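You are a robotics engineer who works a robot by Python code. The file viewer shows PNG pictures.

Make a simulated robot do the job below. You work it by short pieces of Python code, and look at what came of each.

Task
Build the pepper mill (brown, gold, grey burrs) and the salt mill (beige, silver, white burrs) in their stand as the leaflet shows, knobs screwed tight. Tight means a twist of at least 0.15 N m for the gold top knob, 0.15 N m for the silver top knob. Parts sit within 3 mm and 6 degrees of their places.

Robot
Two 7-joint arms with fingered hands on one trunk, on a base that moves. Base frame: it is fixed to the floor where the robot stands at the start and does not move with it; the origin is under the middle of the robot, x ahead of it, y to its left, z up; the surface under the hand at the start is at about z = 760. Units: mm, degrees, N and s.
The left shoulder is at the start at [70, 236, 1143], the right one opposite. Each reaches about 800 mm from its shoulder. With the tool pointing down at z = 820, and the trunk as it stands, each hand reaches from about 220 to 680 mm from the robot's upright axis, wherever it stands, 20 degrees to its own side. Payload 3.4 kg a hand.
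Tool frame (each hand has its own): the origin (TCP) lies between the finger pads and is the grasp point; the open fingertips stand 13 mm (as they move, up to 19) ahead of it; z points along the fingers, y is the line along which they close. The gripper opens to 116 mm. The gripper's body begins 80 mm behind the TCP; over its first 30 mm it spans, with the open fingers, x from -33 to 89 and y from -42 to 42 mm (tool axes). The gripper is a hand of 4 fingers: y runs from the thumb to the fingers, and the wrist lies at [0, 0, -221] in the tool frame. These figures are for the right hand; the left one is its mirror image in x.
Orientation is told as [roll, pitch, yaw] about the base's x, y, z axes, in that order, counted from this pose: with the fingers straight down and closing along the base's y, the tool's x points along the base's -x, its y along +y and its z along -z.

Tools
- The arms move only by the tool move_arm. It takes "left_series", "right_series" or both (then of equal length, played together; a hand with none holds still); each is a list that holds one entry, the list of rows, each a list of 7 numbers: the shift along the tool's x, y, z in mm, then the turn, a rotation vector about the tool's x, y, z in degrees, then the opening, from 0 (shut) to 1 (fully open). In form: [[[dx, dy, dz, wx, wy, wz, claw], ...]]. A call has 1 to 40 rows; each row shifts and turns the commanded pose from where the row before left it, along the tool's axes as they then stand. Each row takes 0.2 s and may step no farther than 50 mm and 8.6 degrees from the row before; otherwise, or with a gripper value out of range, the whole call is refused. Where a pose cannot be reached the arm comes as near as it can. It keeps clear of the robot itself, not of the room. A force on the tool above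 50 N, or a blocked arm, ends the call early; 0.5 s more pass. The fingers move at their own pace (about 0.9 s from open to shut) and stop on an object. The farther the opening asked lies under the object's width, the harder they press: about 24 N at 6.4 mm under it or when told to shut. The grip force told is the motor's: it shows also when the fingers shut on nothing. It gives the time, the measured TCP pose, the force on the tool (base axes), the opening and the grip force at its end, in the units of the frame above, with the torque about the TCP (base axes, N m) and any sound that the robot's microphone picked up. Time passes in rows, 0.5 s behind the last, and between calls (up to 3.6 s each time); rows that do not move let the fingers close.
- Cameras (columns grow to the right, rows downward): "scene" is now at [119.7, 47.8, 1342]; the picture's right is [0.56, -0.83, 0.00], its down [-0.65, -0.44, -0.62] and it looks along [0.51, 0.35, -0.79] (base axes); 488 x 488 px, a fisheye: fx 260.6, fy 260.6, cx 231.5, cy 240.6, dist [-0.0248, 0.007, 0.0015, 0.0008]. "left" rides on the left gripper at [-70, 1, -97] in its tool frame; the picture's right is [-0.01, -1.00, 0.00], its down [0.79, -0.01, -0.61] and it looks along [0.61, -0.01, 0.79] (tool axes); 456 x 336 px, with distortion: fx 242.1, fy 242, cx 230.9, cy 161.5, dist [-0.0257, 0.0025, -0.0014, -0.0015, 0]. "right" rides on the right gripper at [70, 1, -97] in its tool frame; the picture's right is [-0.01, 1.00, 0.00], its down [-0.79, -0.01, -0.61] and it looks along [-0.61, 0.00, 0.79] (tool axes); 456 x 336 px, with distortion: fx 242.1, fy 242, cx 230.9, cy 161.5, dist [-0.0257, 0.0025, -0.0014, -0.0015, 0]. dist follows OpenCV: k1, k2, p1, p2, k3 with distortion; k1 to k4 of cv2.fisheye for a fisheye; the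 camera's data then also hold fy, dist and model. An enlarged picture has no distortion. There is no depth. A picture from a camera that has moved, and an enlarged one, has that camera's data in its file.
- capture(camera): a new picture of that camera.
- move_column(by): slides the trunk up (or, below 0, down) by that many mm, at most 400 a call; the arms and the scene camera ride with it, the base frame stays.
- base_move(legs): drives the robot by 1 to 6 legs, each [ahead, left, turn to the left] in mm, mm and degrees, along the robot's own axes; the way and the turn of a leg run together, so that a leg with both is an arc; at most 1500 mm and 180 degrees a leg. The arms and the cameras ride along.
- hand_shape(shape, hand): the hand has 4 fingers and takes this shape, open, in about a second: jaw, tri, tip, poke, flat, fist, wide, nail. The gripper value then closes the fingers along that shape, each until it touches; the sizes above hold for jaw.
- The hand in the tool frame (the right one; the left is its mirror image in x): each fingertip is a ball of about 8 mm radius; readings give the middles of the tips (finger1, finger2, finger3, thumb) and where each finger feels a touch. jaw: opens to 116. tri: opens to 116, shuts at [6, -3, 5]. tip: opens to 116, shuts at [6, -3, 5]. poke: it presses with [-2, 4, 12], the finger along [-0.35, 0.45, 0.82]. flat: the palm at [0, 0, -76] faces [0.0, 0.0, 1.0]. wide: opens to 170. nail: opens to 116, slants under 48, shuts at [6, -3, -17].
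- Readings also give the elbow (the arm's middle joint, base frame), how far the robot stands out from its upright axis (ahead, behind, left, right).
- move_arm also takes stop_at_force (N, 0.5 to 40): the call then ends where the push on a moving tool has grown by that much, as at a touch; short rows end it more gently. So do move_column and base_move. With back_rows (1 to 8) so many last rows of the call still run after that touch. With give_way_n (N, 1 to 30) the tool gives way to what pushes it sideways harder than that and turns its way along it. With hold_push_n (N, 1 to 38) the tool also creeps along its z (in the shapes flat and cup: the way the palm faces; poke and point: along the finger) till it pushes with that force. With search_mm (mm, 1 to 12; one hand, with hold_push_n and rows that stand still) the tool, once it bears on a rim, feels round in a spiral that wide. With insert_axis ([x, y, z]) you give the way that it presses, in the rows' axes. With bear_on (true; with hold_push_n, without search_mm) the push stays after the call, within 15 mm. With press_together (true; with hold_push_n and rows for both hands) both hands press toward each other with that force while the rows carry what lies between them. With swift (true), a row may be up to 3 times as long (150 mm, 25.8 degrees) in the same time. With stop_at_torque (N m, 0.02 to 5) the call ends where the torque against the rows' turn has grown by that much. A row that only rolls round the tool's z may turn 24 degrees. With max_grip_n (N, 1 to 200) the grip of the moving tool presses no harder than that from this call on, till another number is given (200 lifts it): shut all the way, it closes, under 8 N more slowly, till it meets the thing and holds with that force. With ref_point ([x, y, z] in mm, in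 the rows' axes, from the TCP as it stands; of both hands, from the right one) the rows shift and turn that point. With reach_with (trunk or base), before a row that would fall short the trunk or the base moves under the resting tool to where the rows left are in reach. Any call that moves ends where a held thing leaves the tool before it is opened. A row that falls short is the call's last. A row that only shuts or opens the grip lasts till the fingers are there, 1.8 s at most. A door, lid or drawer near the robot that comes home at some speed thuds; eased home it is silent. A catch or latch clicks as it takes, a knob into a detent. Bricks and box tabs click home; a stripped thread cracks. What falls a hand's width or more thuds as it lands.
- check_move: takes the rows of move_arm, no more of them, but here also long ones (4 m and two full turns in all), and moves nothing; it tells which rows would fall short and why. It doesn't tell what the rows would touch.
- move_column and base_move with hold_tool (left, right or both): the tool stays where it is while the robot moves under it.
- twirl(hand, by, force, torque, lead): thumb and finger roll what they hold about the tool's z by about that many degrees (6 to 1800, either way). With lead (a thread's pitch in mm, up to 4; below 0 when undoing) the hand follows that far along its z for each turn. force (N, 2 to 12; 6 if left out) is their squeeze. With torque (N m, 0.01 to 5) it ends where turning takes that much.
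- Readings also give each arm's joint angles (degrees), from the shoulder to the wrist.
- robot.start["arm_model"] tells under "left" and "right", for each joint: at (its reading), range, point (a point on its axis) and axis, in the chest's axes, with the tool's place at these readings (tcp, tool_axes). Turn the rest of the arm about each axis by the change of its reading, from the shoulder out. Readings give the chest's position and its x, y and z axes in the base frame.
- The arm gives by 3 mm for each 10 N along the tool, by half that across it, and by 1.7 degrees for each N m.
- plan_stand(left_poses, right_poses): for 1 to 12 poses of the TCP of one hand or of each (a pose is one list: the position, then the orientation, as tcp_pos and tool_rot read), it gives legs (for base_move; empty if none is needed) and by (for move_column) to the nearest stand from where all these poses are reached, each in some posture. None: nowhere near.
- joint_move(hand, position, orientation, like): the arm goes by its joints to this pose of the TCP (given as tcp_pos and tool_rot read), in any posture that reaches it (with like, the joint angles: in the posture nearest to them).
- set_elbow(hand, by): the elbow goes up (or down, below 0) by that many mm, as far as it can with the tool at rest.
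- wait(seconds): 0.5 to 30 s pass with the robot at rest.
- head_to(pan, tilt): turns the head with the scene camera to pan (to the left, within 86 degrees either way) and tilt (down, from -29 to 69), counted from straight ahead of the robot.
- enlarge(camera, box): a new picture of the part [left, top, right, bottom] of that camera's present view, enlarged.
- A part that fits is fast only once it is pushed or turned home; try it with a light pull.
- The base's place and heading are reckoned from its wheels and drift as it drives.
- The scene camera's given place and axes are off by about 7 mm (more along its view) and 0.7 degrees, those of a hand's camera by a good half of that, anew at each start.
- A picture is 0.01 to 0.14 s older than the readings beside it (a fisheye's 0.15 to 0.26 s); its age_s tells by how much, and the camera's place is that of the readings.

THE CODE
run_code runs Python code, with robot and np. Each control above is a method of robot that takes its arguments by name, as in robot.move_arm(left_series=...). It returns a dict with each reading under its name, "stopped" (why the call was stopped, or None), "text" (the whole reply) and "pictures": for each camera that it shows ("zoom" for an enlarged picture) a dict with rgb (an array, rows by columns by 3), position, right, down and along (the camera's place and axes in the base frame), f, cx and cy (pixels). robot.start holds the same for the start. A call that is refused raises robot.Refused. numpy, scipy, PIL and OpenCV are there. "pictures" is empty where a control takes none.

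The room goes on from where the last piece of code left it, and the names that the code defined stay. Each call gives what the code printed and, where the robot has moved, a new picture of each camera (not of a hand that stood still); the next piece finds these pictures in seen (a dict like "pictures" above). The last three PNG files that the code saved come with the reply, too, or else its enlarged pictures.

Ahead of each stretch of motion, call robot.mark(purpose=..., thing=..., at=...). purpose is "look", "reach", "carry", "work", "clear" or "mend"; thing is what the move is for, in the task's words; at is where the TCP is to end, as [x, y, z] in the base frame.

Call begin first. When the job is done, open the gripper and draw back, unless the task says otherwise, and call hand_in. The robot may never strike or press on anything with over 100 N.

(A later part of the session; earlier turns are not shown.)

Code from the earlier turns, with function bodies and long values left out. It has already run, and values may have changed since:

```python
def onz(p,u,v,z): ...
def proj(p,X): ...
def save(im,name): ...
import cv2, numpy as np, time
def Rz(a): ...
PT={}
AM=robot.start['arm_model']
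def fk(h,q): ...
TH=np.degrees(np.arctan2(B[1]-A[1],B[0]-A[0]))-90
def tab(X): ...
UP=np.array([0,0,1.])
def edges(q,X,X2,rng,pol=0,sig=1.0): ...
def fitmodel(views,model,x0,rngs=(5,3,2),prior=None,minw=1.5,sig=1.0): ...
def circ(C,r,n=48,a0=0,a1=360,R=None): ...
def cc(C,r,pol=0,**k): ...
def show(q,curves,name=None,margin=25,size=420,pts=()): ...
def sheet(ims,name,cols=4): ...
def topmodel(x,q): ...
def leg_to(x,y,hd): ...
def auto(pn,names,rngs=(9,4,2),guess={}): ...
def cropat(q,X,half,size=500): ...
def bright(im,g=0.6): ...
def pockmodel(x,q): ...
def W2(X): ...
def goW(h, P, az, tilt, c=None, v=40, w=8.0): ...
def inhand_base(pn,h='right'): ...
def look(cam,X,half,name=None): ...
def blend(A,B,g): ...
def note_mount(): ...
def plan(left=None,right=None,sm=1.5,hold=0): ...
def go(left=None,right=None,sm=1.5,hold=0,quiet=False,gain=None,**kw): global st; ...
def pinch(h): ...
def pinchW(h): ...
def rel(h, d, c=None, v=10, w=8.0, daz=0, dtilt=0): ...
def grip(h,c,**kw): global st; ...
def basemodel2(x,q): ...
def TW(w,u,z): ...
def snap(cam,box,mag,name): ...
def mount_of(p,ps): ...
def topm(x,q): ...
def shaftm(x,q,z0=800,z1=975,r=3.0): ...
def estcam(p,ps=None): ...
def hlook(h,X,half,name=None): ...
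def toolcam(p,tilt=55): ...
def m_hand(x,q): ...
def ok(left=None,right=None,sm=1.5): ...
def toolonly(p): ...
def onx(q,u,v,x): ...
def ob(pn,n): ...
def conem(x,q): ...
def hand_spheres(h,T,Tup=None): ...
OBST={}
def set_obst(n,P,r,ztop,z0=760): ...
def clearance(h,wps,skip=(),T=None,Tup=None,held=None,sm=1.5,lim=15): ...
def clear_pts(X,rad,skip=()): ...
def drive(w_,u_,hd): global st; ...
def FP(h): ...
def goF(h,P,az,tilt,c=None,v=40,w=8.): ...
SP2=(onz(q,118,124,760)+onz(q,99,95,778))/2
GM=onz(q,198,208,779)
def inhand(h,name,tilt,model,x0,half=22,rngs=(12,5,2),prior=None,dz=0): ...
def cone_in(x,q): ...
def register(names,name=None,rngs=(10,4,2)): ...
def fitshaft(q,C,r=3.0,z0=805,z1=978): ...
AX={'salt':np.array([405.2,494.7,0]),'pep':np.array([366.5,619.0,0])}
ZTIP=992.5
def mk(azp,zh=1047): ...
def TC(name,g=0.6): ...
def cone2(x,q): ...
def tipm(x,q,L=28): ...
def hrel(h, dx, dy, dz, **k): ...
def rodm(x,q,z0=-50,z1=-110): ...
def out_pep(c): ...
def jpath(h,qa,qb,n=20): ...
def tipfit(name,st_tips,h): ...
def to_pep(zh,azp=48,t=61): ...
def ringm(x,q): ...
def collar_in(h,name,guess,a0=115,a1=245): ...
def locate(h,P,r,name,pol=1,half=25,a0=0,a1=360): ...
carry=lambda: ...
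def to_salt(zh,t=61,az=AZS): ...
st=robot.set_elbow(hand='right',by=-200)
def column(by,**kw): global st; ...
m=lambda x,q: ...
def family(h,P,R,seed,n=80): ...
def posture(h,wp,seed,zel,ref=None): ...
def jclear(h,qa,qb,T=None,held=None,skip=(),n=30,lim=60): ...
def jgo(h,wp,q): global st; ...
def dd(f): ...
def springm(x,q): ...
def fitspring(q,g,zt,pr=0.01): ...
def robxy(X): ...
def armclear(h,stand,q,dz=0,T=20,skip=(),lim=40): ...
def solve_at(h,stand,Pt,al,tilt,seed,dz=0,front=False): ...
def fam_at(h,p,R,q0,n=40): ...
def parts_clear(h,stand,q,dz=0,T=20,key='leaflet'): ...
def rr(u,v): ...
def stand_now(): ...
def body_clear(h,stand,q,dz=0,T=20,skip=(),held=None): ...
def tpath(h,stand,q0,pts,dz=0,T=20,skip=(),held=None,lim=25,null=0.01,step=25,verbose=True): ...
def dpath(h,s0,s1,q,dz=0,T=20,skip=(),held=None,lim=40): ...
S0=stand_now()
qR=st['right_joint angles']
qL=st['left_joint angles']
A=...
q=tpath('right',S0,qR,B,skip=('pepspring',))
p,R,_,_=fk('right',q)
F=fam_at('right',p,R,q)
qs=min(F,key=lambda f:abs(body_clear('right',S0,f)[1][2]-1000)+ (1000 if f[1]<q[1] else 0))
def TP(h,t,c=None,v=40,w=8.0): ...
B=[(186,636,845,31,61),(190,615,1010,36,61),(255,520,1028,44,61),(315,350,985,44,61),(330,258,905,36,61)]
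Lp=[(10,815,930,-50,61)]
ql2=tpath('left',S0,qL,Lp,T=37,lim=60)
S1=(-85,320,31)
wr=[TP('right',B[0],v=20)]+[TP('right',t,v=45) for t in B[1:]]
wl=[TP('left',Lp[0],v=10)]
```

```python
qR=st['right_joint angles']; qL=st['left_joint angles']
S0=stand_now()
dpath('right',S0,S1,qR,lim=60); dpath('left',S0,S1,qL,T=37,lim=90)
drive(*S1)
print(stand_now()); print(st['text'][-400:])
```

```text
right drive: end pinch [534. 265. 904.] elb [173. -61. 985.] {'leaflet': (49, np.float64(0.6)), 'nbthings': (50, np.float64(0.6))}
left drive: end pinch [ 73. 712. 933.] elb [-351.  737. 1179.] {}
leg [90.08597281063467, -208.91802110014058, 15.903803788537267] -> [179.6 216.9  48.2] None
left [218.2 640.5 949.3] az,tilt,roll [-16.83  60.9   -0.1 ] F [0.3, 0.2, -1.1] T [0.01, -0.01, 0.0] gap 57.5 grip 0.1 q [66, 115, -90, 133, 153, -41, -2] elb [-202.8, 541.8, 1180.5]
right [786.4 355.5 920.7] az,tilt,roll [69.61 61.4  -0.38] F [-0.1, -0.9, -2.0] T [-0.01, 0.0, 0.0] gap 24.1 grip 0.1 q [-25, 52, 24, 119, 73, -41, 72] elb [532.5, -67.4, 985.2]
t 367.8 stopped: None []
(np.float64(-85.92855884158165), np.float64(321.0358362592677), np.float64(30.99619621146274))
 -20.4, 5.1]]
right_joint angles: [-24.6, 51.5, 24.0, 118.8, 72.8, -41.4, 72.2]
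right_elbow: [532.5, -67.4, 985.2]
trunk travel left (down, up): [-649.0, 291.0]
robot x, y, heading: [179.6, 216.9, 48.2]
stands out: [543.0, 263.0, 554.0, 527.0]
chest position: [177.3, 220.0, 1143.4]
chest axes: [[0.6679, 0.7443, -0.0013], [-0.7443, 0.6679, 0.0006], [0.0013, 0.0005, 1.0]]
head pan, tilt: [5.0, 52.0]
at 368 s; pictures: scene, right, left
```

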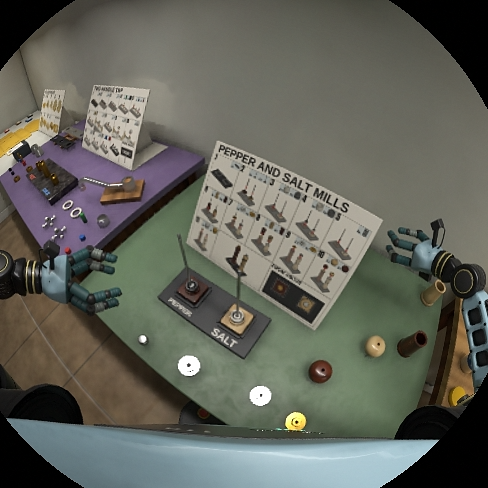

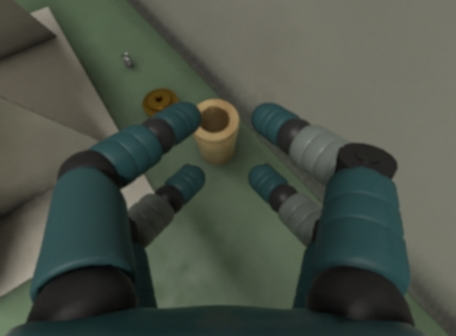

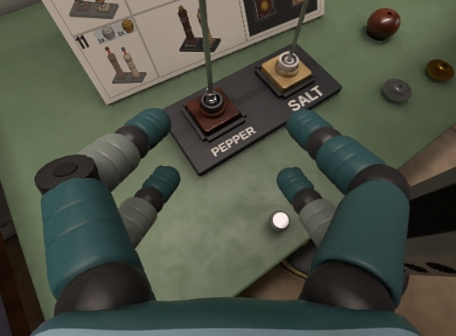

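```python
register(['smid','stop','gtop','bhead','yhead','blow','ylow'])
print(stand_now())
qq=snap('right',[60,0,340,200],4,'beh1')
im=dict(qq); 
cur=[circ(np.r_[SP2[:2],760],5.7,n=16),circ(np.r_[SP2[:2],778.5],5.7,n=16),circ(np.r_[GM[:2],760],22,n=30),circ(np.r_[GM[:2],779],5.1,n=16),circ(PT['yup'],15.7,n=24),np.array([TW(635,u,760) for u in range(300,800,10)]),np.array([TW(480,u,765) for u in range(340,780,10)])]
I=bright(qq['rgb'],0.7).copy()
for c in cur:
    for u,v in proj(qq,c): cv2.circle(I,(int(u*16),int(v*16)),20,(255,0,0),-1,cv2.LINE_AA,4)
save(I,'s.png')
```

```text
miss blow epoch 4 [-2.53  1.11 -0.41] {'smid': [0.4, -0.1], 'stop': [0.3, -0.1], 'gtop': [0.3, -0.0], 'bhead': [0.0, -0.2], 'yhead': [-0.5, -0.0], 'ylow': [-1.9, 0.4]}
(np.float64(-87.86561391504634), np.float64(319.7307559072014), np.float64(30.659682878894273))
at 368 s; pictures: s.png
```

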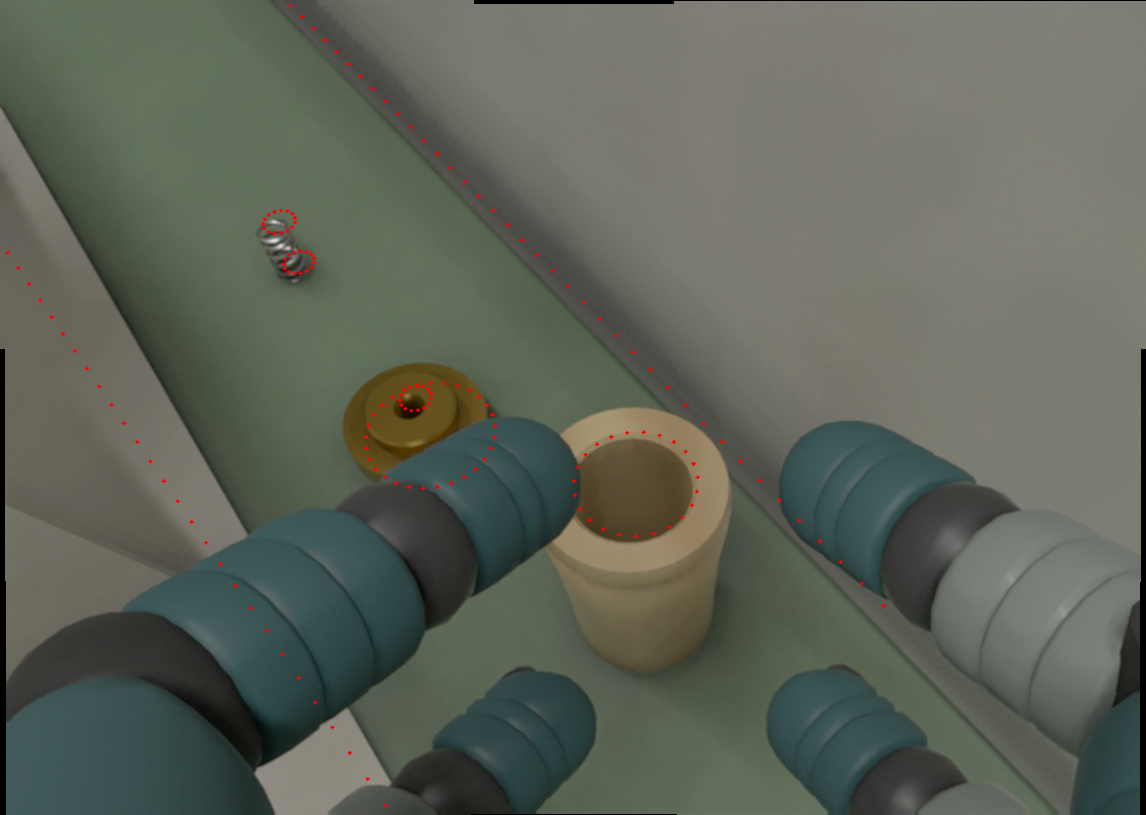

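```python
a=onz(qq,274,230,778.5); b_=onz(qq,292,270,760); g=onz(qq,409,405,779)
print(tab(a),tab(b_),tab(g),tab(onz(qq,633,491,825.3)))
SP2=np.r_[(a[:2]+b_[:2])/2,0]; GM=g; set_obst('gmid',GM,23,779)
s2=tab(SP2)
S1=stand_now(); qR=st['right_joint angles']
Pth=[(548,370,882,70,61),(554,440,858,76,61),(s2[0]-4,s2[1]-22,815,78,61),(s2[0]-1.7,s2[1]-8,793,78,61)]
tpath('right',S1,qR,Pth,T=17,skip=('spring2',),lim=40)
wr=[TP('right',Pth[0],0.18,v=35),TP('right',Pth[1],0.16,v=35),TP('right',Pth[2],0.16,v=30),TP('right',Pth[3],0.16,v=15)]
print(clearance('right',wr,skip=('spring2',),lim=30))
if ok(right=wr):
    go(right=wr)
    hlook('right',SP2+770*UP,22,'sp2b'); q=TC('sp2b',0.7)
    c0=(SP2+760*UP-pinchW('right'))@Rz(78+TH); print(c0)
    x,e=fitspring(q,c0[:2],c0[2]+19); print(x,e)
    show(q,springm(x,q),'s.png',size=600,margin=120);
```

```text
[559.79 540.76 778.5 ] [559.24 541.28 760.  ] [556.28 443.73 779.  ] [576.42 345.38 825.3 ]
   [548, 370, 882, 70, 61] [11, 52, -9, 100, 85, -45, 53] err 0 elb [251, -2, 977]
   [554, 440, 858, 76, 61] [25, 41, -20, 87, 83, -49, 46] err 0 elb [276, 61, 959]
   [556, 519, 815, 78, 61] [34, 27, -28, 70, 79, -45, 39] err 0 elb [286, 134, 949]
   [558, 533, 793, 78, 61] [35, 23, -28, 63, 80, -44, 34] err 0 elb [285, 154, 948]
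   clear {'yup': (39, 1.5), 'gmid': (29, 3.0), 'leaflet': (27, 3.0), 'table': (25, 3.0), 'wall': (29, 3.0)}
right clearance {'table': (25.0, 12.0), 'gmid': (28.5, 12.0), 'wall': (28.9, 12.0)} of 12
25.0
12 rows: every row is in reach
right meas-cmd [ 0.09  0.02 -0.04] [ 0.08  0.2  -0.19]
right [730.6 619.7 812. ] az,tilt,roll [95.46 61.1  -0.19] F [-0.3, 0.6, 0.3] T [-0.02, -0.02, 0.01] gap 17.9 grip 0.1 q [34, 23, -26, 64, 80, -44, 33] elb [580.6, 173.1, 947.4]
t 370.6 stopped: None ["right joints allow a turn about the tool's z of: [140.0, -200.0]"]
[  8.16   0.   -32.97]
[  8.36   1.1  -13.97   5.48   4.71  15.76] (0.3209296654393178, 0.8448275862068966)
at 371 s; pictures: scene, right, s.png
```

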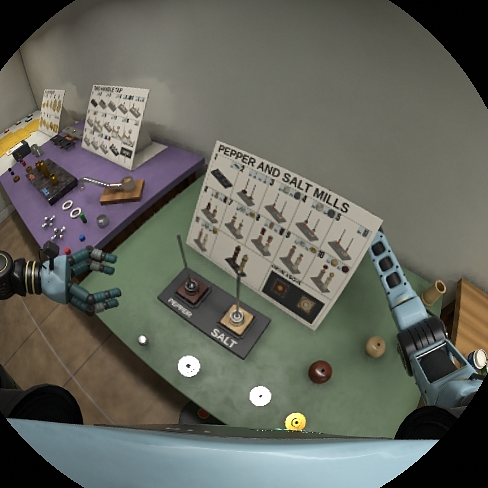

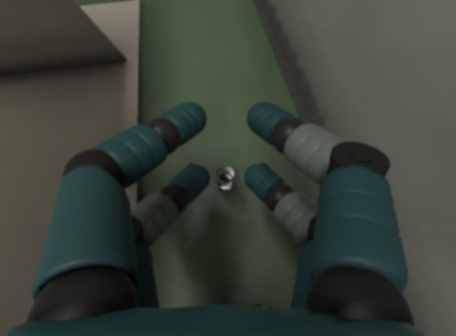

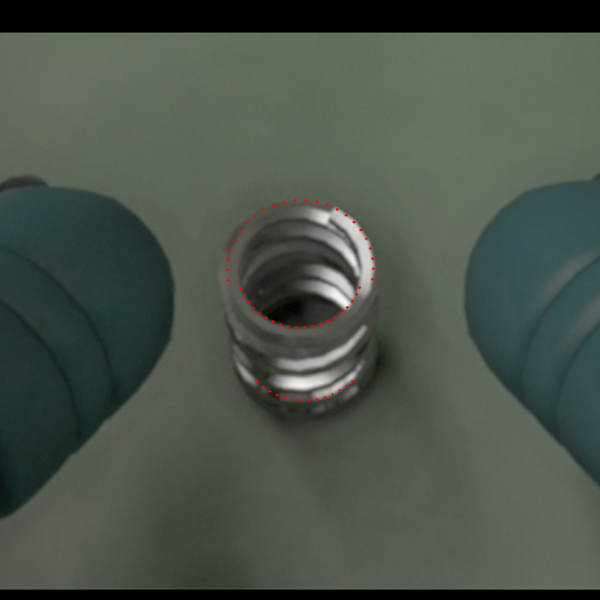

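```python
go(right=[hrel('right',6.5,1.5,-9,v=15),hrel('right',7.7,1.5,-21.3,v=10)],stop_at_force=2)
print(pinchW('right'))
hlook('right',pinchW('right'),20,'sp2c'); q=TC('sp2c',0.7)
zt=779-pinchW('right')[2]
x,e=fitspring(q,(0.4,0),zt)
print(x,e)
show(q,springm(x,q),'s.png',size=700,margin=120,pts=[np.zeros(3)]);
```

```text
right meas-cmd [-0.93  0.89 -0.72] [ 0.04  0.1  -0.1 ]
right [727.4 628.1 790. ] az,tilt,roll [95.46 61.1  -0.19] F [0.0, -0.7, 0.3] T [-0.02, 0.02, 0.0] gap 17.9 grip 0.1 q [35, 20, -26, 59, 81, -43, 28] elb [572.1, 185.6, 947.0]
t 372.3 stopped: None ["right joints allow a turn about the tool's z of: [150.0, -200.0]"]
[730.37 618.56 771.49]
[-0.08 -1.1   7.51  5.43  4.66 15.65] (0.31076614088785515, 0.7758620689655172)
at 372 s; pictures: scene, right, s.png
```

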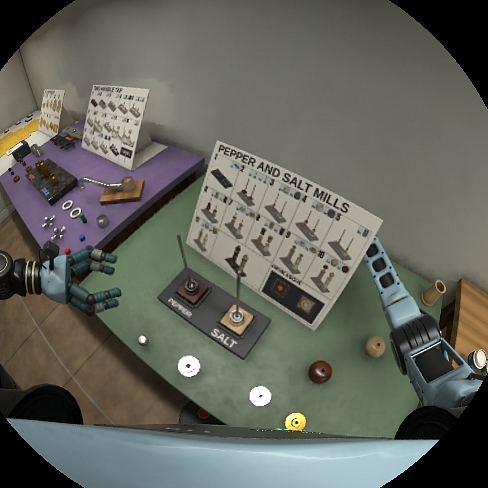

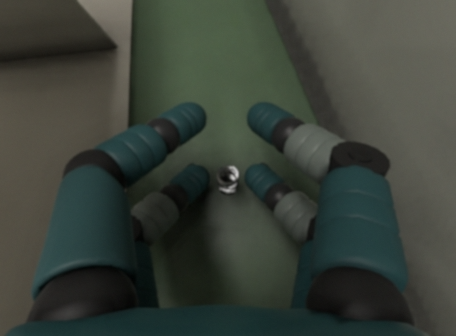

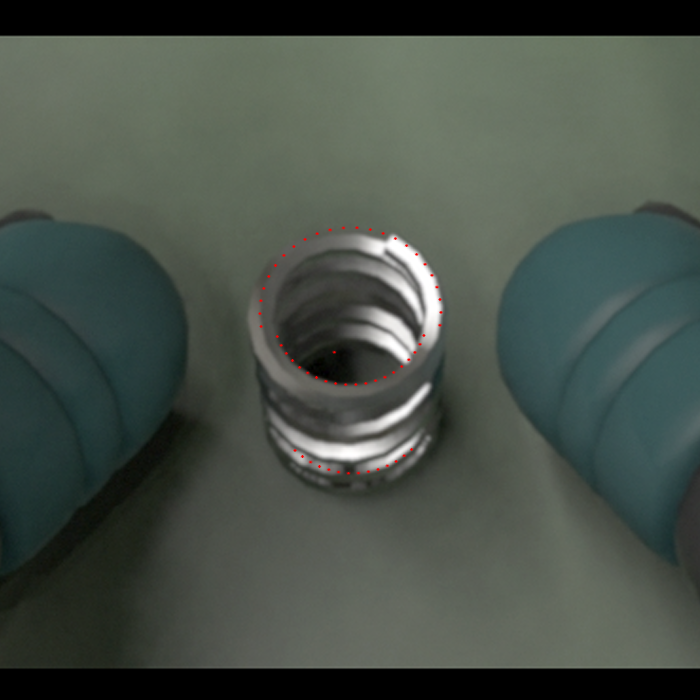

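```python
RG=np.array(AM['right']['range'])
def marg(q): return float(np.minimum(q-RG[:,0],RG[:,1]-q).min())
SA=tab(AX['salt']); PE=tab(AX['pep'])
def col(stand,P,al,zs,seed,dz=0,tilt=61):
    out=[]; q=np.array(seed,float)
    for z in zs:
        q,e=solve_at('right',stand,(P[0],P[1],z),al,tilt,q,dz)
        out.append((q.round().astype(int).tolist(),round(e)))
    return out
seedh=[45,20,-50,122,15,-95,135]
for stand in ((-250,350,15),(-280,350,15),(-260,330,22),(-300,380,10)):
    print(stand)
    for nm,P,als in (('salt',SA,(35,45,55)),('pep',PE,(45,55,65))):
        for al in als:
            print('  ',nm,al,col(stand,P,al,(1075,950,820),seedh))
    for nm,P,al in (('blow',(373,98,821),5),('ylow',(561,63,821),-5)):
        q,e=solve_at('right',stand,P,al,61,[20,30,-10,90,30,-30,80]); print('  ',nm,q.round(),round(e),armclear('right',stand,q,T=35,skip=(nm,nm+'foot')))
```

```text
(-250, 350, 15)
   salt 35 [([49, 2, -47, 122, 5, -101, 128], 0), ([20, 2, -47, 121, -13, -80, 119], 0), ([2, 2, -43, 109, -23, -54, 119], 0)]
   salt 45 [([51, 10, -46, 124, 20, -92, 125], 0), ([24, 10, -45, 123, 2, -75, 115], 0), ([5, 8, -42, 111, -7, -51, 109], 0)]
   salt 55 [([52, 17, -44, 123, 33, -83, 120], 0), ([28, 18, -45, 123, 18, -68, 110], 0), ([11, 16, -43, 111, 10, -47, 101], 0)]
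   pep 45 [([63, -8, -57, 95, 14, -83, 132], 0), ([40, -7, -58, 95, -3, -70, 127], 0), ([23, -8, -55, 83, -17, -50, 126], 0)]
   pep 55 [([64, -3, -56, 97, 25, -76, 125], 0), ([43, -1, -57, 97, 10, -64, 120], 0), ([27, -3, -56, 85, -1, -45, 115], 0)]
   pep 65 [([65, 2, -55, 96, 38, -68, 115], 0), ([47, 4, -58, 96, 26, -57, 111], 0), ([33, 3, -59, 84, 18, -39, 104], 0)]
   blow [ -9.  18.  15. 112.  16. -46.  94.] 0 ({'yhead': 35, 'nbtable': 37}, array([-111.,   48.,  883.]))
   ylow [ 36.  17.  10.  56.   4. -34.  93.] 0 ({'nbtable': 8}, array([ 69., 100., 950.]))
(-280, 350, 15)
   salt 35 [([50, 4, -45, 118, 9, -96, 127], 0), ([24, 3, -45, 117, -9, -78, 119], 0), ([7, 2, -41, 105, -19, -53, 118], 0)]
   salt 45 [([52, 11, -44, 119, 22, -88, 123], 0), ([27, 11, -43, 119, 6, -72, 114], 0), ([10, 9, -41, 107, -3, -49, 108], 0)]
   salt 55 [([54, 18, -43, 118, 36, -80, 117], 0), ([31, 18, -43, 118, 22, -65, 108], 0), ([15, 16, -43, 106, 15, -45, 99], 0)]
   pep 45 [([65, -7, -55, 91, 17, -79, 130], 0), ([43, -6, -56, 91, 1, -67, 126], 0), ([28, -8, -53, 78, -13, -47, 125], 0)]
   pep 55 [([65, -1, -55, 92, 28, -72, 122], 0), ([46, 0, -56, 92, 15, -60, 118], 0), ([32, -2, -55, 80, 4, -42, 113], 0)]
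   pep 65 [([67, 3, -55, 91, 41, -64, 112], 0), ([51, 5, -58, 90, 31, -53, 108], 0), ([38, 3, -59, 78, 24, -36, 101], 0)]
   blow [ -2.  19.  13. 106.  16. -46.  94.] 0 ({'yhead': 35, 'nbtable': 37}, array([-112.,   50.,  885.]))
   ylow [ 47.  18.   8.  38.   5. -27.  92.] 0 ({'nbtable': 8}, array([ 72., 105., 988.]))
(-260, 330, 22)
   salt 35 [([46, 4, -43, 123, 1, -103, 126], 0), ([18, 2, -42, 123, -16, -81, 118], 0), ([1, 2, -38, 111, -26, -55, 120], 0)]
   salt 45 [([49, 13, -42, 125, 17, -95, 125], 0), ([21, 11, -40, 125, -1, -76, 115], 0), ([3, 8, -37, 113, -10, -51, 110], 0)]
   salt 55 [([50, 20, -40, 125, 31, -86, 121], 0), ([24, 19, -39, 125, 15, -70, 111], 0), ([7, 16, -37, 113, 7, -48, 102], 0)]
   pep 45 [([60, -5, -52, 97, 10, -85, 131], 0), ([38, -5, -52, 96, -6, -72, 126], 0), ([22, -6, -49, 84, -19, -51, 127], 0)]
   pep 55 [([61, 1, -51, 98, 22, -78, 124], 0), ([40, 1, -51, 98, 7, -66, 119], 0), ([25, -1, -49, 86, -4, -46, 115], 0)]
   pep 65 [([62, 6, -50, 98, 34, -71, 115], 0), ([44, 7, -52, 98, 23, -59, 111], 0), ([30, 5, -52, 86, 15, -41, 104], 0)]
   blow [-14.  15.  22. 116.  15. -46.  95.] 0 ({'yhead': 35, 'nbtable': 37}, array([-111.,   45.,  883.]))
   ylow [ 30.  20.  18.  63.   4. -37.  94.] 0 ({'nbtable': 8}, array([ 69.,  96., 936.]))
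(-300, 380, 10)
   salt 35 [([53, 6, -46, 115, 15, -91, 125], 0), ([28, 5, -45, 115, -1, -74, 117], 0), ([11, 4, -42, 103, -12, -51, 114], 0)]
   salt 45 [([54, 13, -44, 115, 28, -83, 120], 0), ([31, 13, -44, 115, 14, -68, 112], 0), ([15, 11, -43, 103, 5, -47, 105], 0)]
   salt 55 [([56, 18, -44, 114, 42, -75, 112], 0), ([36, 20, -45, 113, 30, -61, 105], 0), ([21, 18, -46, 102, 24, -42, 95], 0)]
   pep 45 [([66, -6, -56, 89, 22, -75, 128], 0), ([46, -5, -57, 89, 7, -63, 124], 0), ([31, -7, -55, 76, -6, -44, 121], 0)]
   pep 55 [([68, -1, -56, 89, 34, -67, 118], 0), ([50, 0, -58, 89, 21, -56, 115], 0), ([36, -2, -58, 77, 12, -39, 109], 0)]
   pep 65 [([70, 3, -56, 87, 48, -61, 106], 0), ([55, 5, -61, 87, 39, -49, 104], 0), ([43, 3, -64, 74, 34, -32, 96], 0)]
   blow [  7.  22.   7.  95.  21. -44.  91.] 0 ({'yhead': 35, 'nbtable': 37}, array([-115.,   62.,  897.]))
   ylow [  70.   20. -114.    7.  104.   -7.  105.] 32 ({'blow': 23, 'nbtable': 3}, array([  62.,  130., 1041.]))
at 372 s; pictures: none, as the robot has not moved
```

```python
S1=stand_now(); qR=st['right_joint angles']; s2=tab(pinchW('right'))
Pth=[(s2[0]-1,s2[1]-5,800,78,61),(555,480,850,77,61),(548,380,885,70,61),(530,270,915,54,61)]
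q_=tpath('right',S1,qR,Pth,T=12,skip=('spring2',),held=[(0,6),(-7,6)],lim=30)
S2=(-260,360,15)
dpath('right',S1,S2,q_,T=12,lim=60); dpath('left',S1,S2,st['left_joint angles'],T=37,lim=80)
Pth2=[(290,300,1000,42,61),(SA[0]+10,SA[1]-40,1052,45,61),(SA[0],SA[1],1047,45,61)]
tpath('right',S2,q_,Pth2,T=12,held=[(0,6),(-7,6)],lim=40)
wr=[TP('right',Pth[0],v=15)]+[TP('right',t,v=35) for t in Pth[1:]]
good=ok(right=wr)
if good:
    grip('right',0.03,max_grip_n=5)
    hlook('right',pinchW('right'),20,'sp2d'); q=TC('sp2d',0.7)
    x,e=fitspring(q,(-0.3,-0.8),7.5); print(x,e)
    show(q,springm(x,q),'s.png',size=600,margin=120,pts=[np.zeros(3)])
    if e[1]>0.55 and abs(x[0])<2.5 and abs(x[1]+0.7)<1.5 and 7<st['right_finger_gap']<11:
        robot.mark(purpose='carry',thing='spring',at=[float(v) for v in goW('right',AX['salt']+818*UP,62,61)['p']])
        wr=[TP('right',Pth[0],v=15)]+[TP('right',t,v=35) for t in Pth[1:]]
        go(right=wr); OBST.pop('spring2',None)
```

```text
[557, 536, 800, 78, 61] [35, 23, -27, 65, 78, -45, 35] err 0 elb [285, 155, 948]
   [555, 480, 850, 77, 61] [29, 34, -23, 81, 79, -49, 45] err 0 elb [283, 97, 953]
   [548, 380, 885, 70, 61] [12, 50, -10, 100, 83, -47, 55] err 0 elb [253, 7, 972]
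   [530, 270, 915, 54, 61] [-25, 57, 23, 119, 76, -40, 73] err 0 elb [182, -70, 1003]
   clear {'gmid': (23, -0.5), 'leaflet': (23, 0.0), 'table': (15, -0.5)}
right drive: end pinch [321. 145. 915.] elb [-106.  -88. 1003.] {}
left drive: end pinch [ -1. 693. 933.] elb [-402.  833. 1180.] {}
   [290, 300, 1000, 42, 61] [15, 58, -11, 133, 51, -57, 110] err 0 elb [-10, -56, 1006]
   [221, 479, 1052, 45, 61] [47, 23, -43, 130, 26, -86, 125] err 0 elb [86, 113, 981]
   [211, 519, 1047, 45, 61] [49, 16, -48, 125, 21, -86, 128] err 0 elb [89, 149, 981]
   clear {}
12 rows: every row is in reach
right [727.4 628.1 790.1] az,tilt,roll [95.44 61.   -0.15] F [0.0, 0.1, -0.2] T [-0.01, 0.02, 0.01] gap 7.5 grip 5.3 q [35, 20, -26, 59, 81, -43, 28] elb [572.1, 185.6, 947.0]
t 373.9 stopped: None ['right_touch: [-, [-18.5, 5.5, 3.7], [-19.1, -6.9, 4.7], -]', "right joints allow a turn about the tool's z of: [150.0, -200.0]"]
[[19.5, 5.7, 3.2], [-19.6, 11.5, 4.9], [-18.8, -12.8, 4.9], [18.8, -8.0, 3.3]]
[-1.11  0.45  7.5   5.86  4.39 10.32] (0.2811575929324363, 0.8245614035087719)
right meas-cmd [ 0.84 -0.98  1.96] [ 0.17 -0.11  0.37]
right [786.1 359.3 936. ] az,tilt,roll [71.89 61.2   0.05] F [0.0, 0.1, 0.3] T [-0.02, 0.04, 0.02] gap 7.6 grip 5.1 q [-26, 56, 25, 118, 79, -41, 70] elb [546.9, -72.2, 1002.9]
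t 376.8 stopped: None ['right_touch: [-, [-18.8, 5.2, 4.0], [-18.9, -7.0, 4.4], -]', "right joints allow a turn about the tool's z of: [140.0, -240.0]"]
at 377 s; pictures: scene, right, s.png
```

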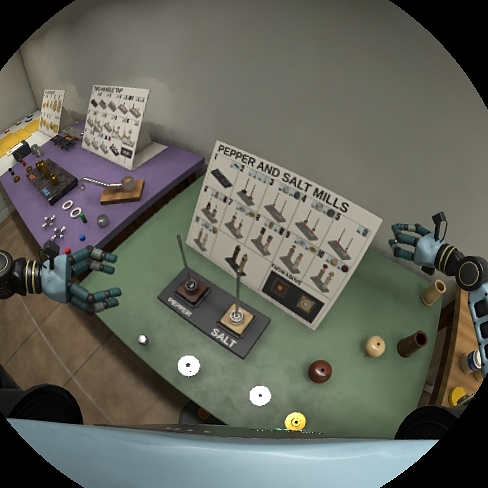

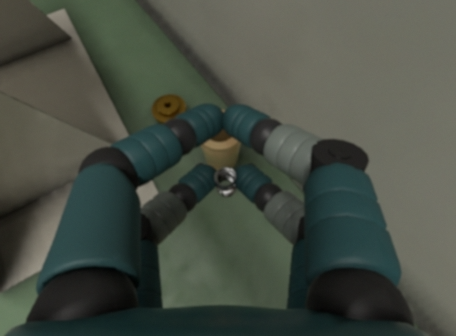

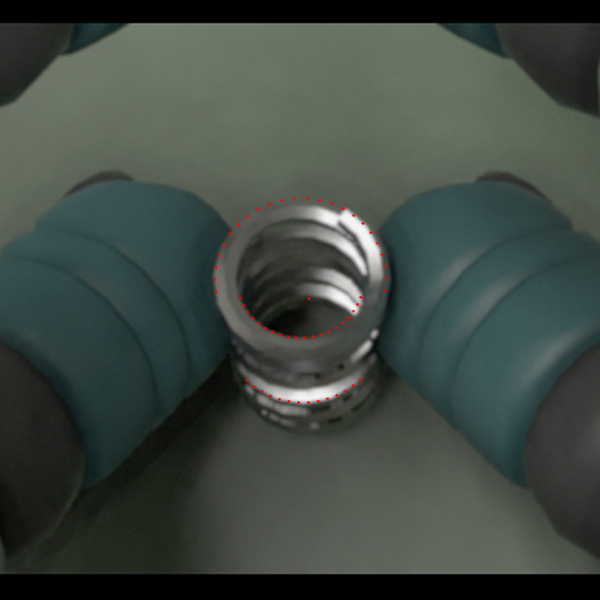

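```python
drive(*S2)
register(['smid','stop','gtop','bhead','bup'])
S2n=stand_now(); print(S2n)
wr=[TP('right',Pth2[0],v=45),TP('right',Pth2[1],v=35),TP('right',Pth2[2],v=15)]
go(right=wr)
hlook('right',pinchW('right')-20*UP,30,'sp2e'); q=TC('sp2e',0.7)
x,e=fitspring(q,(-1.1,0.4),7.5); print(x,e)
azh=45+TH
t0=(AX['salt']+ZTIP*UP-pinchW('right'))@Rz(azh); print(t0)
def fittip(q,t0,rng=(-4,-2,0,2,4)):
    best=None
    for dx in rng:
        for dy in rng:
            X=cc([t0[0]+dx,t0[1]+dy,t0[2]],2.05,-1,n=32)
            sc=np.minimum(edges(q,X[0],X[1],8,-1)[2],25).mean()
            if best is None or sc>best[0]: best=(sc,dx,dy)
    return fitmodel([q],tipm,[t0[0]+best[1],t0[1]+best[2],t0[2],2.05],(8,3,2),prior=np.array([9,9,0.5,0.3]))
xt,e=fittip(q,t0); print(xt,e)
show(q,springm(x,q)+tipm(xt,q),'s.png',size=700,margin=60,pts=[np.zeros(3)]);
```

```text
leg [-145.61159474495133, 103.41231040599577, -15.659682878894273] -> [ -4.2 205.9  32.3] None
left [153.5 599.8 949.3] az,tilt,roll [-32.66  60.8   -0.2 ] F [0.2, 0.0, 0.0] T [0.01, 0.03, -0.01] gap 57.5 grip 0.0 q [66, 115, -90, 133, 153, -41, -2] elb [-278.1, 614.1, 1176.4]
right [626.3 174.9 935.2] az,tilt,roll [56.2 61.1  0. ] F [0.7, 0.1, 0.3] T [-0.01, 0.01, 0.0] gap 7.6 grip 4.7 q [-26, 56, 25, 118, 79, -41, 70] elb [278.5, -175.5, 1003.0]
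t 378.5 stopped: None ['right_touch: [-, [-19.5, 5.3, 4.4], [-18.8, -7.2, 4.3], -]']
epoch 5 [-2.42  1.35 -0.47] {'smid': [0.2, -0.3], 'stop': [-0.0, -0.2], 'gtop': [0.0, 0.1], 'bhead': [-0.2, 0.1], 'bup': [-0.0, 0.3]}
(np.float64(-266.0395498375333), np.float64(364.7630581987547), np.float64(14.696170756923728))
right meas-cmd [ 0.41 -1.18 -0.04] [-0.11  0.22  0.16]
right [ 406.2  499.8 1066. ] az,tilt,roll [62.84 60.8  -0.15] F [-0.8, 0.1, 0.3] T [-0.03, -0.01, 0.04] gap 7.6 grip 5.3 q [50, 18, -48, 126, 22, -86, 128] elb [397.9, 102.1, 983.3]
t 382.5 stopped: None ['right_touch: [-, [-19.1, 5.0, 4.0], [-20.2, -6.7, 2.8], -]', "right joints allow a turn about the tool's z of: [70.0, -360.0]"]
[-2.79 -0.09  7.5   5.51  4.42 13.67] (0.42129159235693214, 0.7413793103448276)
[  0.46   0.44 -54.49]
[  1.07   0.84 -54.48   2.13] (0.19433220761283843, 0.9027777777777778)
at 383 s; pictures: scene, right, left, s.png
```

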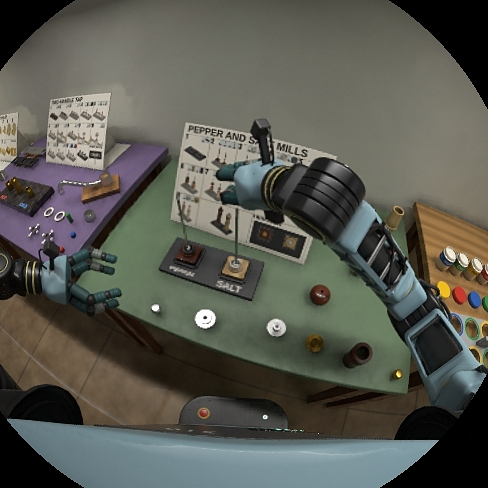

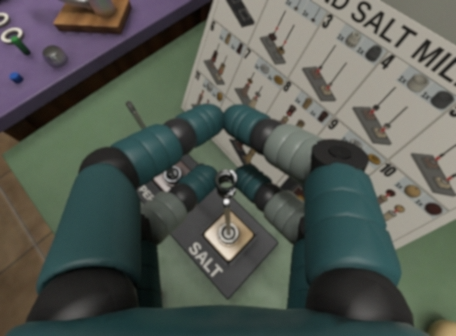

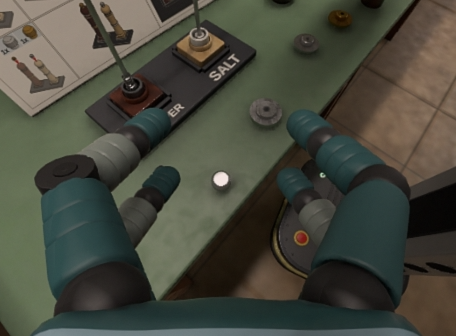

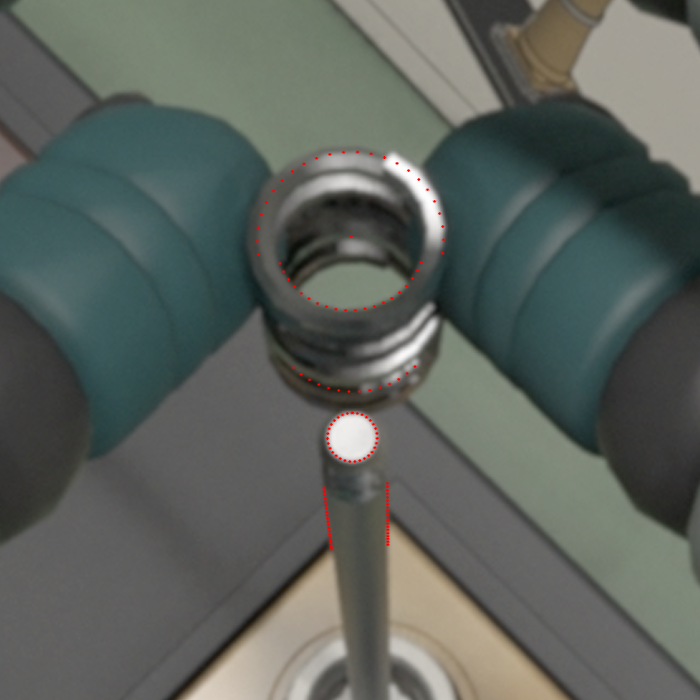

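```python
go(right=[hrel('right',3.8,0.6,-20,v=20),hrel('right',3.8,0.6,-40,v=15)])
hlook('right',pinchW('right')-15*UP,30,'sp2f'); q=TC('sp2f',0.7)
x,e=fitspring(q,(-2.8,0),7.5); print(x,e)
xr,e=fitmodel([q],rodm,[x[0],x[1],0],(10,4,2),prior=np.array([1.0,9,2])); print(xr,e)
show(q,springm(x,q)+rodm(xr,q)+[circ([x[0],x[1],-14.5],2.05,n=16)],'s2.png',size=700,margin=60,pts=[np.zeros(3)]);
```

```text
right meas-cmd [ 0.2  -1.04  0.98] [0.14 0.06 0.07]
right [ 407.4  503.  1027. ] az,tilt,roll [62.86 61.   -0.19] F [-0.1, 0.1, -0.9] T [0.05, -0.03, 0.01] gap 7.7 grip 4.8 q [45, 21, -51, 126, 18, -80, 129] elb [395.5, 83.4, 967.9]
t 383.9 stopped: None ['right_touch: [-, [-18.7, 4.2, 3.2], [-19.7, -6.1, 2.1], -]', "right joints allow a turn about the tool's z of: [70.0, -360.0]"]
[-4.04  0.28  7.5   5.77  4.52 10.05] (0.4277756205709003, 0.8275862068965517)
[-2.16  1.1   0.02] (0.15820637986599712, 0.92)
at 384 s; pictures: scene, right, s2.png
```

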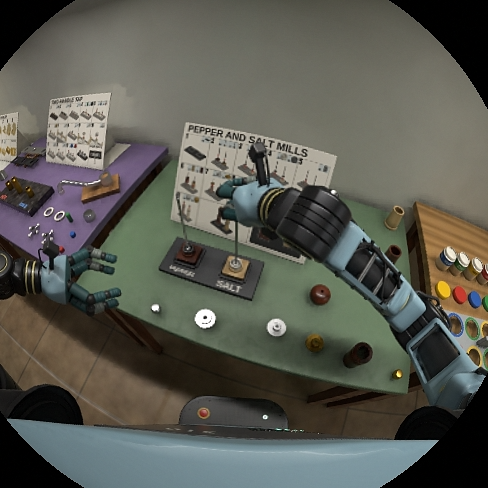

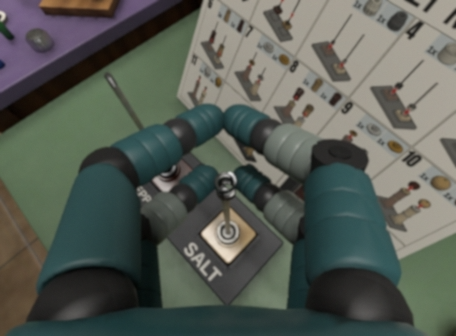

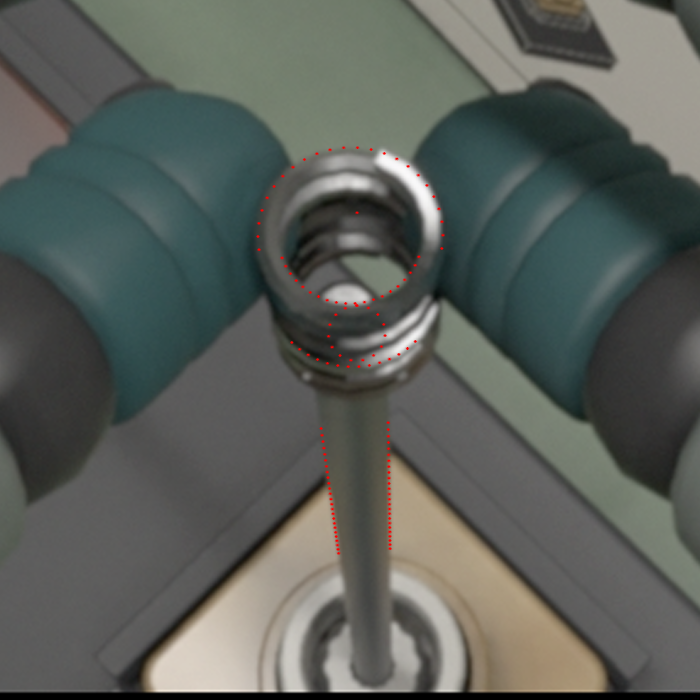

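```python
go(right=[hrel('right',2.2,0.6,-1.5,v=10),hrel('right',2.3,0.6,-9,v=10),hrel('right',2.3,0.6,-30,v=20)],stop_at_force=2)
print(pinchW('right'))
hlook('right',pinchW('right')-5*UP,30,'sp2g'); q=TC('sp2g',0.7)
show(q,[circ([-4.5,0.3,7.5],5.8,n=16)],'s2.png',size=700,margin=140,pts=[np.zeros(3)]);
```

```text
right meas-cmd [-0.47 -1.9   2.13] [0.11 0.05 0.05]
right [407.3 504.2 998.4] az,tilt,roll [62.86 61.   -0.19] F [-0.9, -0.9, -0.3] T [0.0, 0.02, 0.0] gap 7.7 grip 4.7 q [41, 22, -53, 125, 15, -76, 130] elb [382.9, 73.4, 956.2]
t 385.9 stopped: None ['right_touch: [-, [-18.7, 4.6, 3.4], [-19.6, -5.7, 2.3], -]', "right joints allow a turn about the tool's z of: [80.0, -360.0]"]
[407.07 499.33 977.76]
at 386 s; pictures: scene, right, s2.png
```

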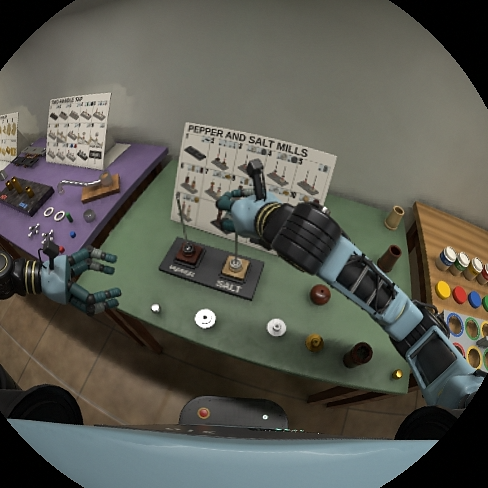

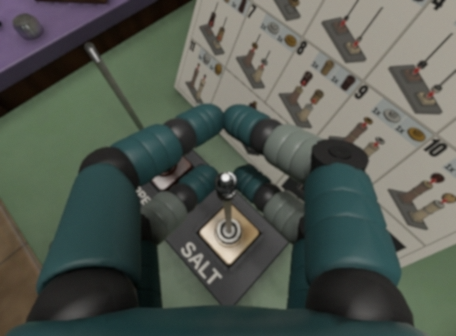

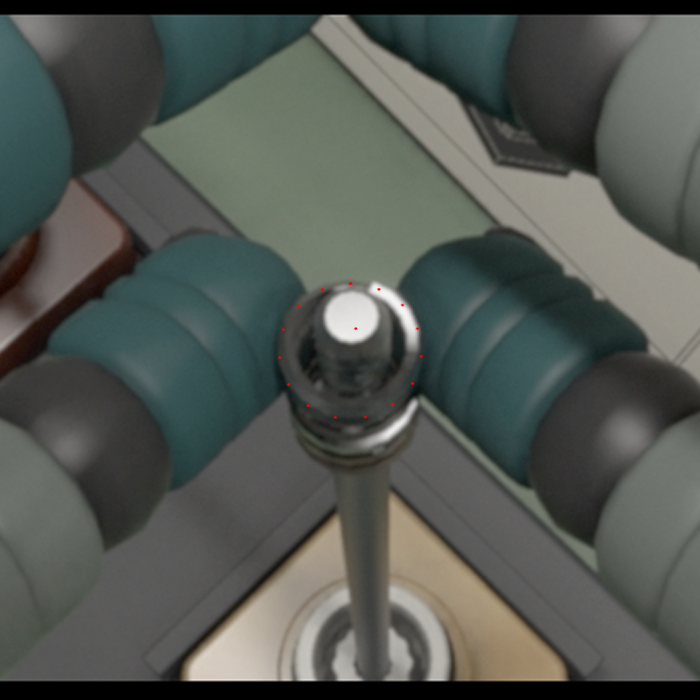

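```python
z=pinchW('right')[2]
go(right=[hrel('right',0,0,-20,v=25),hrel('right',-0.3,0,824-z,v=25),hrel('right',-0.3,0,816-z,v=5)],stop_at_force=2.5)
print(pinchW('right'))
hlook('right',pinchW('right')-5*UP,30,'sp2h'); q=TC('sp2h',0.7)
show(q,[cc([-4,0,806-pinchW('right')[2]],15)],'s.png',size=600,margin=100,pts=[np.zeros(3)]);
```

```text
right meas-cmd [ 2.98 -1.26 -0.01] [-0.03  0.04 -0.05]
right [410.5 504.1 837.2] az,tilt,roll [62.74 60.9  -0.15] F [-0.6, -0.5, -0.1] T [-0.01, 0.01, -0.03] gap 7.7 grip 5.2 q [26, 26, -61, 111, -4, -51, 136] elb [341.2, 27.6, 919.5]
t 393.3 stopped: stopped in row 10 (right hand): the force on the tool changed by as much as was asked; the commanded pose now lies on the row's line, as far along as the tool got ['right_touch: [-, [-20.9, 3.9, 1.9], [-19.8, -5.4, 1.9], -]', "right joints allow a turn about the tool's z of: [90.0, -360.0]", "stopped in row 10 (right hand): the force on the tool changed by as much as was asked; the commanded pose now lies on the row's line, as far along as the tool got"]
[408.41 498.42 818.17]
at 393 s; pictures: scene, right, s.png
```

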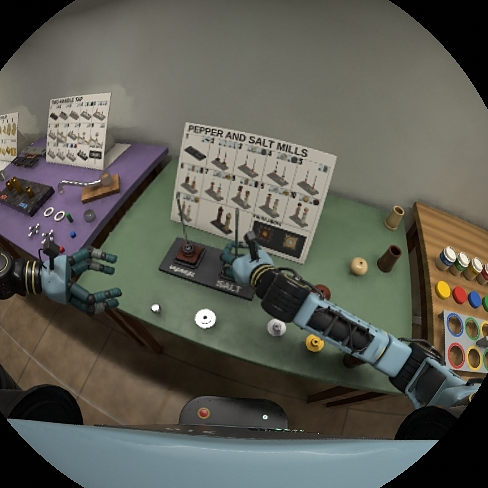

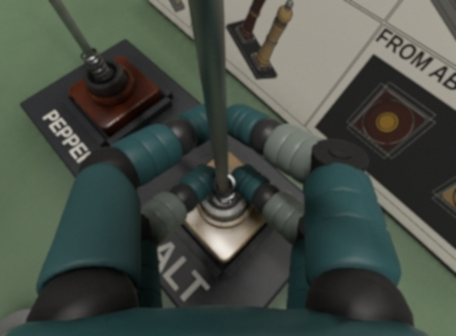

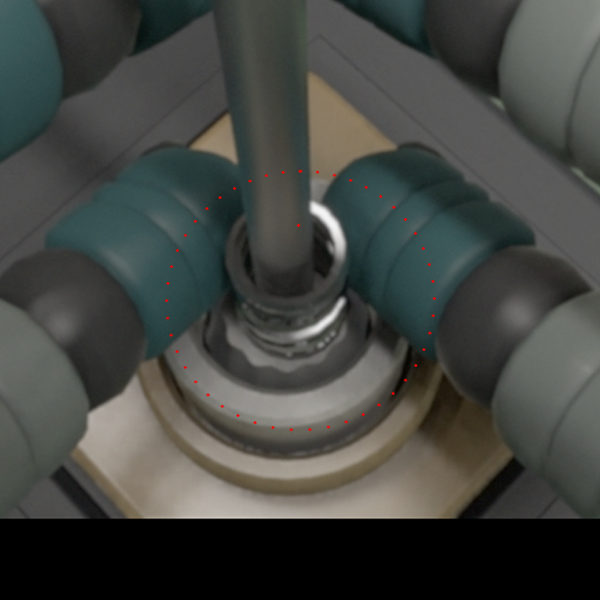

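```python
robot.mark(purpose='clear',thing='spring',at=[float(v) for v in TP('right',(185,495,850,45,61))['p']])
grip('right',0.2)
hlook('right',pinchW('right')-5*UP,30,'sp2i'); q=TC('sp2i',0.7)
show(q,[cc([-4,0,806-pinchW('right')[2]],15)],'s.png',size=600,margin=100,pts=[np.zeros(3)]);
set_obst('saltspring',AX['salt'],6,825)
ims=[]
for n in ('blow','ylow'):
    z=look('scene',PT[n]-35*UP,55,n+'_s')
    z=dict(z); z['rgb']=bright(z['rgb'],0.6)
    ims.append(show(z,[circ(PT[n],15.8,n=24),circ(np.r_[PT[n][:2],760],27,n=24)],size=500,margin=60))
sheet(ims,'s2.png',2)
```

```text
right [410.6 503.9 837.4] az,tilt,roll [62.74 60.9  -0.15] F [0.8, -0.8, 0.1] T [0.0, 0.01, -0.03] gap 21.5 grip 0.0 q [26, 26, -61, 111, -4, -51, 136] elb [341.2, 27.6, 919.5]
t 394.2 stopped: None ["right joints allow a turn about the tool's z of: [90.0, -360.0]"]
[[18.8, 19.0, 5.1], [-18.9, 19.2, 4.3], [-18.5, -19.4, 5.3], [19.2, -19.5, 5.2]]
at 394 s; pictures: scene, right, s.png, s2.png
```

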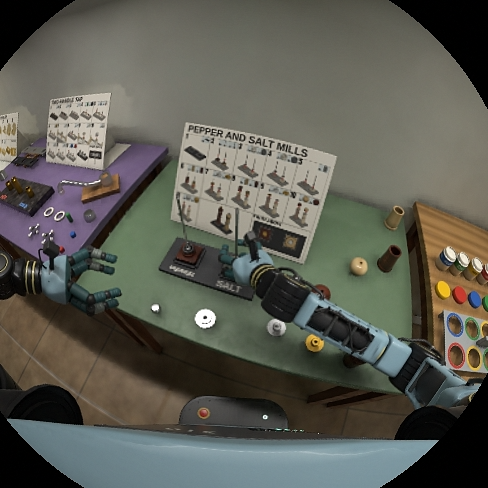

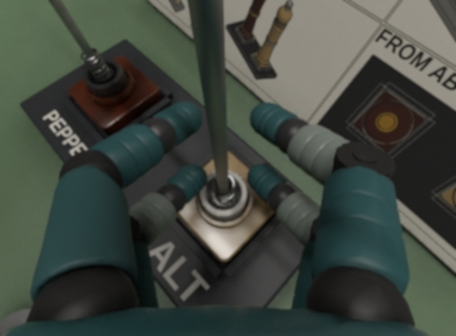

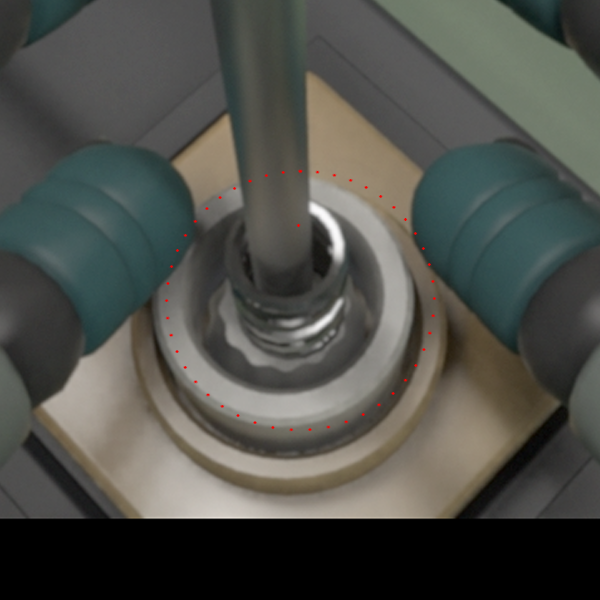

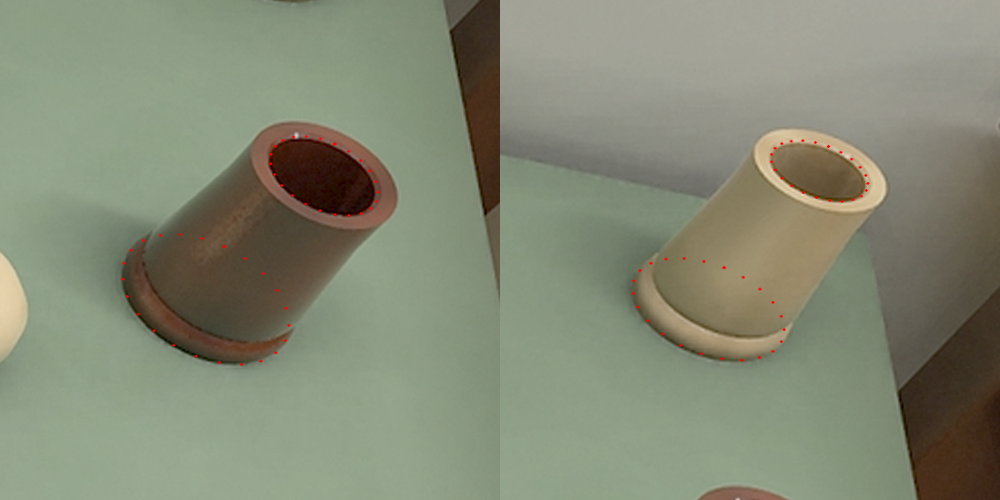

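```python
S2n=stand_now(); qR=st['right_joint angles']; B_=tab(PT['blow'])
Pth=[(183,493,848,45,61),(225,395,872,40,61),(290,225,885,20,61),(B_[0]-42,B_[1]-1,868,5,61),(B_[0]-22,B_[1]-2,850,5,61)]
q_=tpath('right',S2n,qR,Pth+[(B_[0],B_[1],815,5,61)],T=35,skip=('saltspring','saltshaft'),lim=30)
wr=[TP('right',Pth[0],0.2,v=20),TP('right',Pth[1],0.25,v=40),TP('right',Pth[2],0.47,v=45),TP('right',Pth[3],0.47,v=35),TP('right',Pth[4],0.47,v=15)]
d=clearance('right',wr,skip=('saltspring',),lim=30)
if ok(right=wr) and d>2:
    robot.mark(purpose='reach',thing='brown lower body',at=[float(v) for v in TP('right',(B_[0],B_[1],815,5,61))['p']])
    go(right=wr)
    x,e,im=locate('right',PT['blow'],15.8,'bl1',half=32)
    save(im,'s.png')
```

```text
[183, 493, 848, 45, 61] [22, 31, -59, 123, -4, -57, 135] err 0 elb [-5, 65, 920]
   [225, 395, 872, 40, 61] [17, 48, -46, 132, 7, -53, 135] err 0 elb [-18, -12, 959]
   [290, 225, 885, 20, 61] [-7, 69, -16, 133, 9, -47, 152] err 0 elb [-61, -89, 1036]
   [330, 97, 868, 5, 61] [-29, 66, 10, 123, 10, -42, 152] err 0 elb [-101, -98, 1034]
   [350, 96, 850, 5, 61] [-19, 63, 1, 117, 10, -40, 149] err 0 elb [-90, -87, 1016]
   [372, 98, 815, 5, 61] [-9, 56, -8, 108, 8, -36, 144] err 0 elb [-79, -65, 985]
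   clear {'blow': (4, 5.0), 'yhead': (30, 5.0), 'saltcone': (30, -0.5)}
right clearance {'saltcone': (4.9, 0.0), 'saltshaft': (7.1, 0.5), 'blow': (17.3, 17.0), 'saltbase': (20.1, 0.0), 'stand': (29.1, 0.0)} of 17
17 rows: every row is in reach
right meas-cmd [0.27 0.62 1.56] [ 0.16 -0.26 -0.02]
right [669.3 138.9 870.6] az,tilt,roll [22.61 61.3  -0.05] F [-0.5, 0.4, -0.3] T [0.02, 0.01, 0.02] gap 54.0 grip 0.0 q [-21, 66, 2, 118, 8, -39, 153] elb [307.8, -176.2, 1028.9]
t 398.6 stopped: None ["right joints allow a turn about the tool's z of: [110.0, -350.0]"]
expected [ 21.8   -0.17 -17.51] found [ 19.51  -0.94 -17.51  15.81] (0.5563176339807043, 0.6458333333333334)
at 399 s; pictures: scene, right, s.png
```

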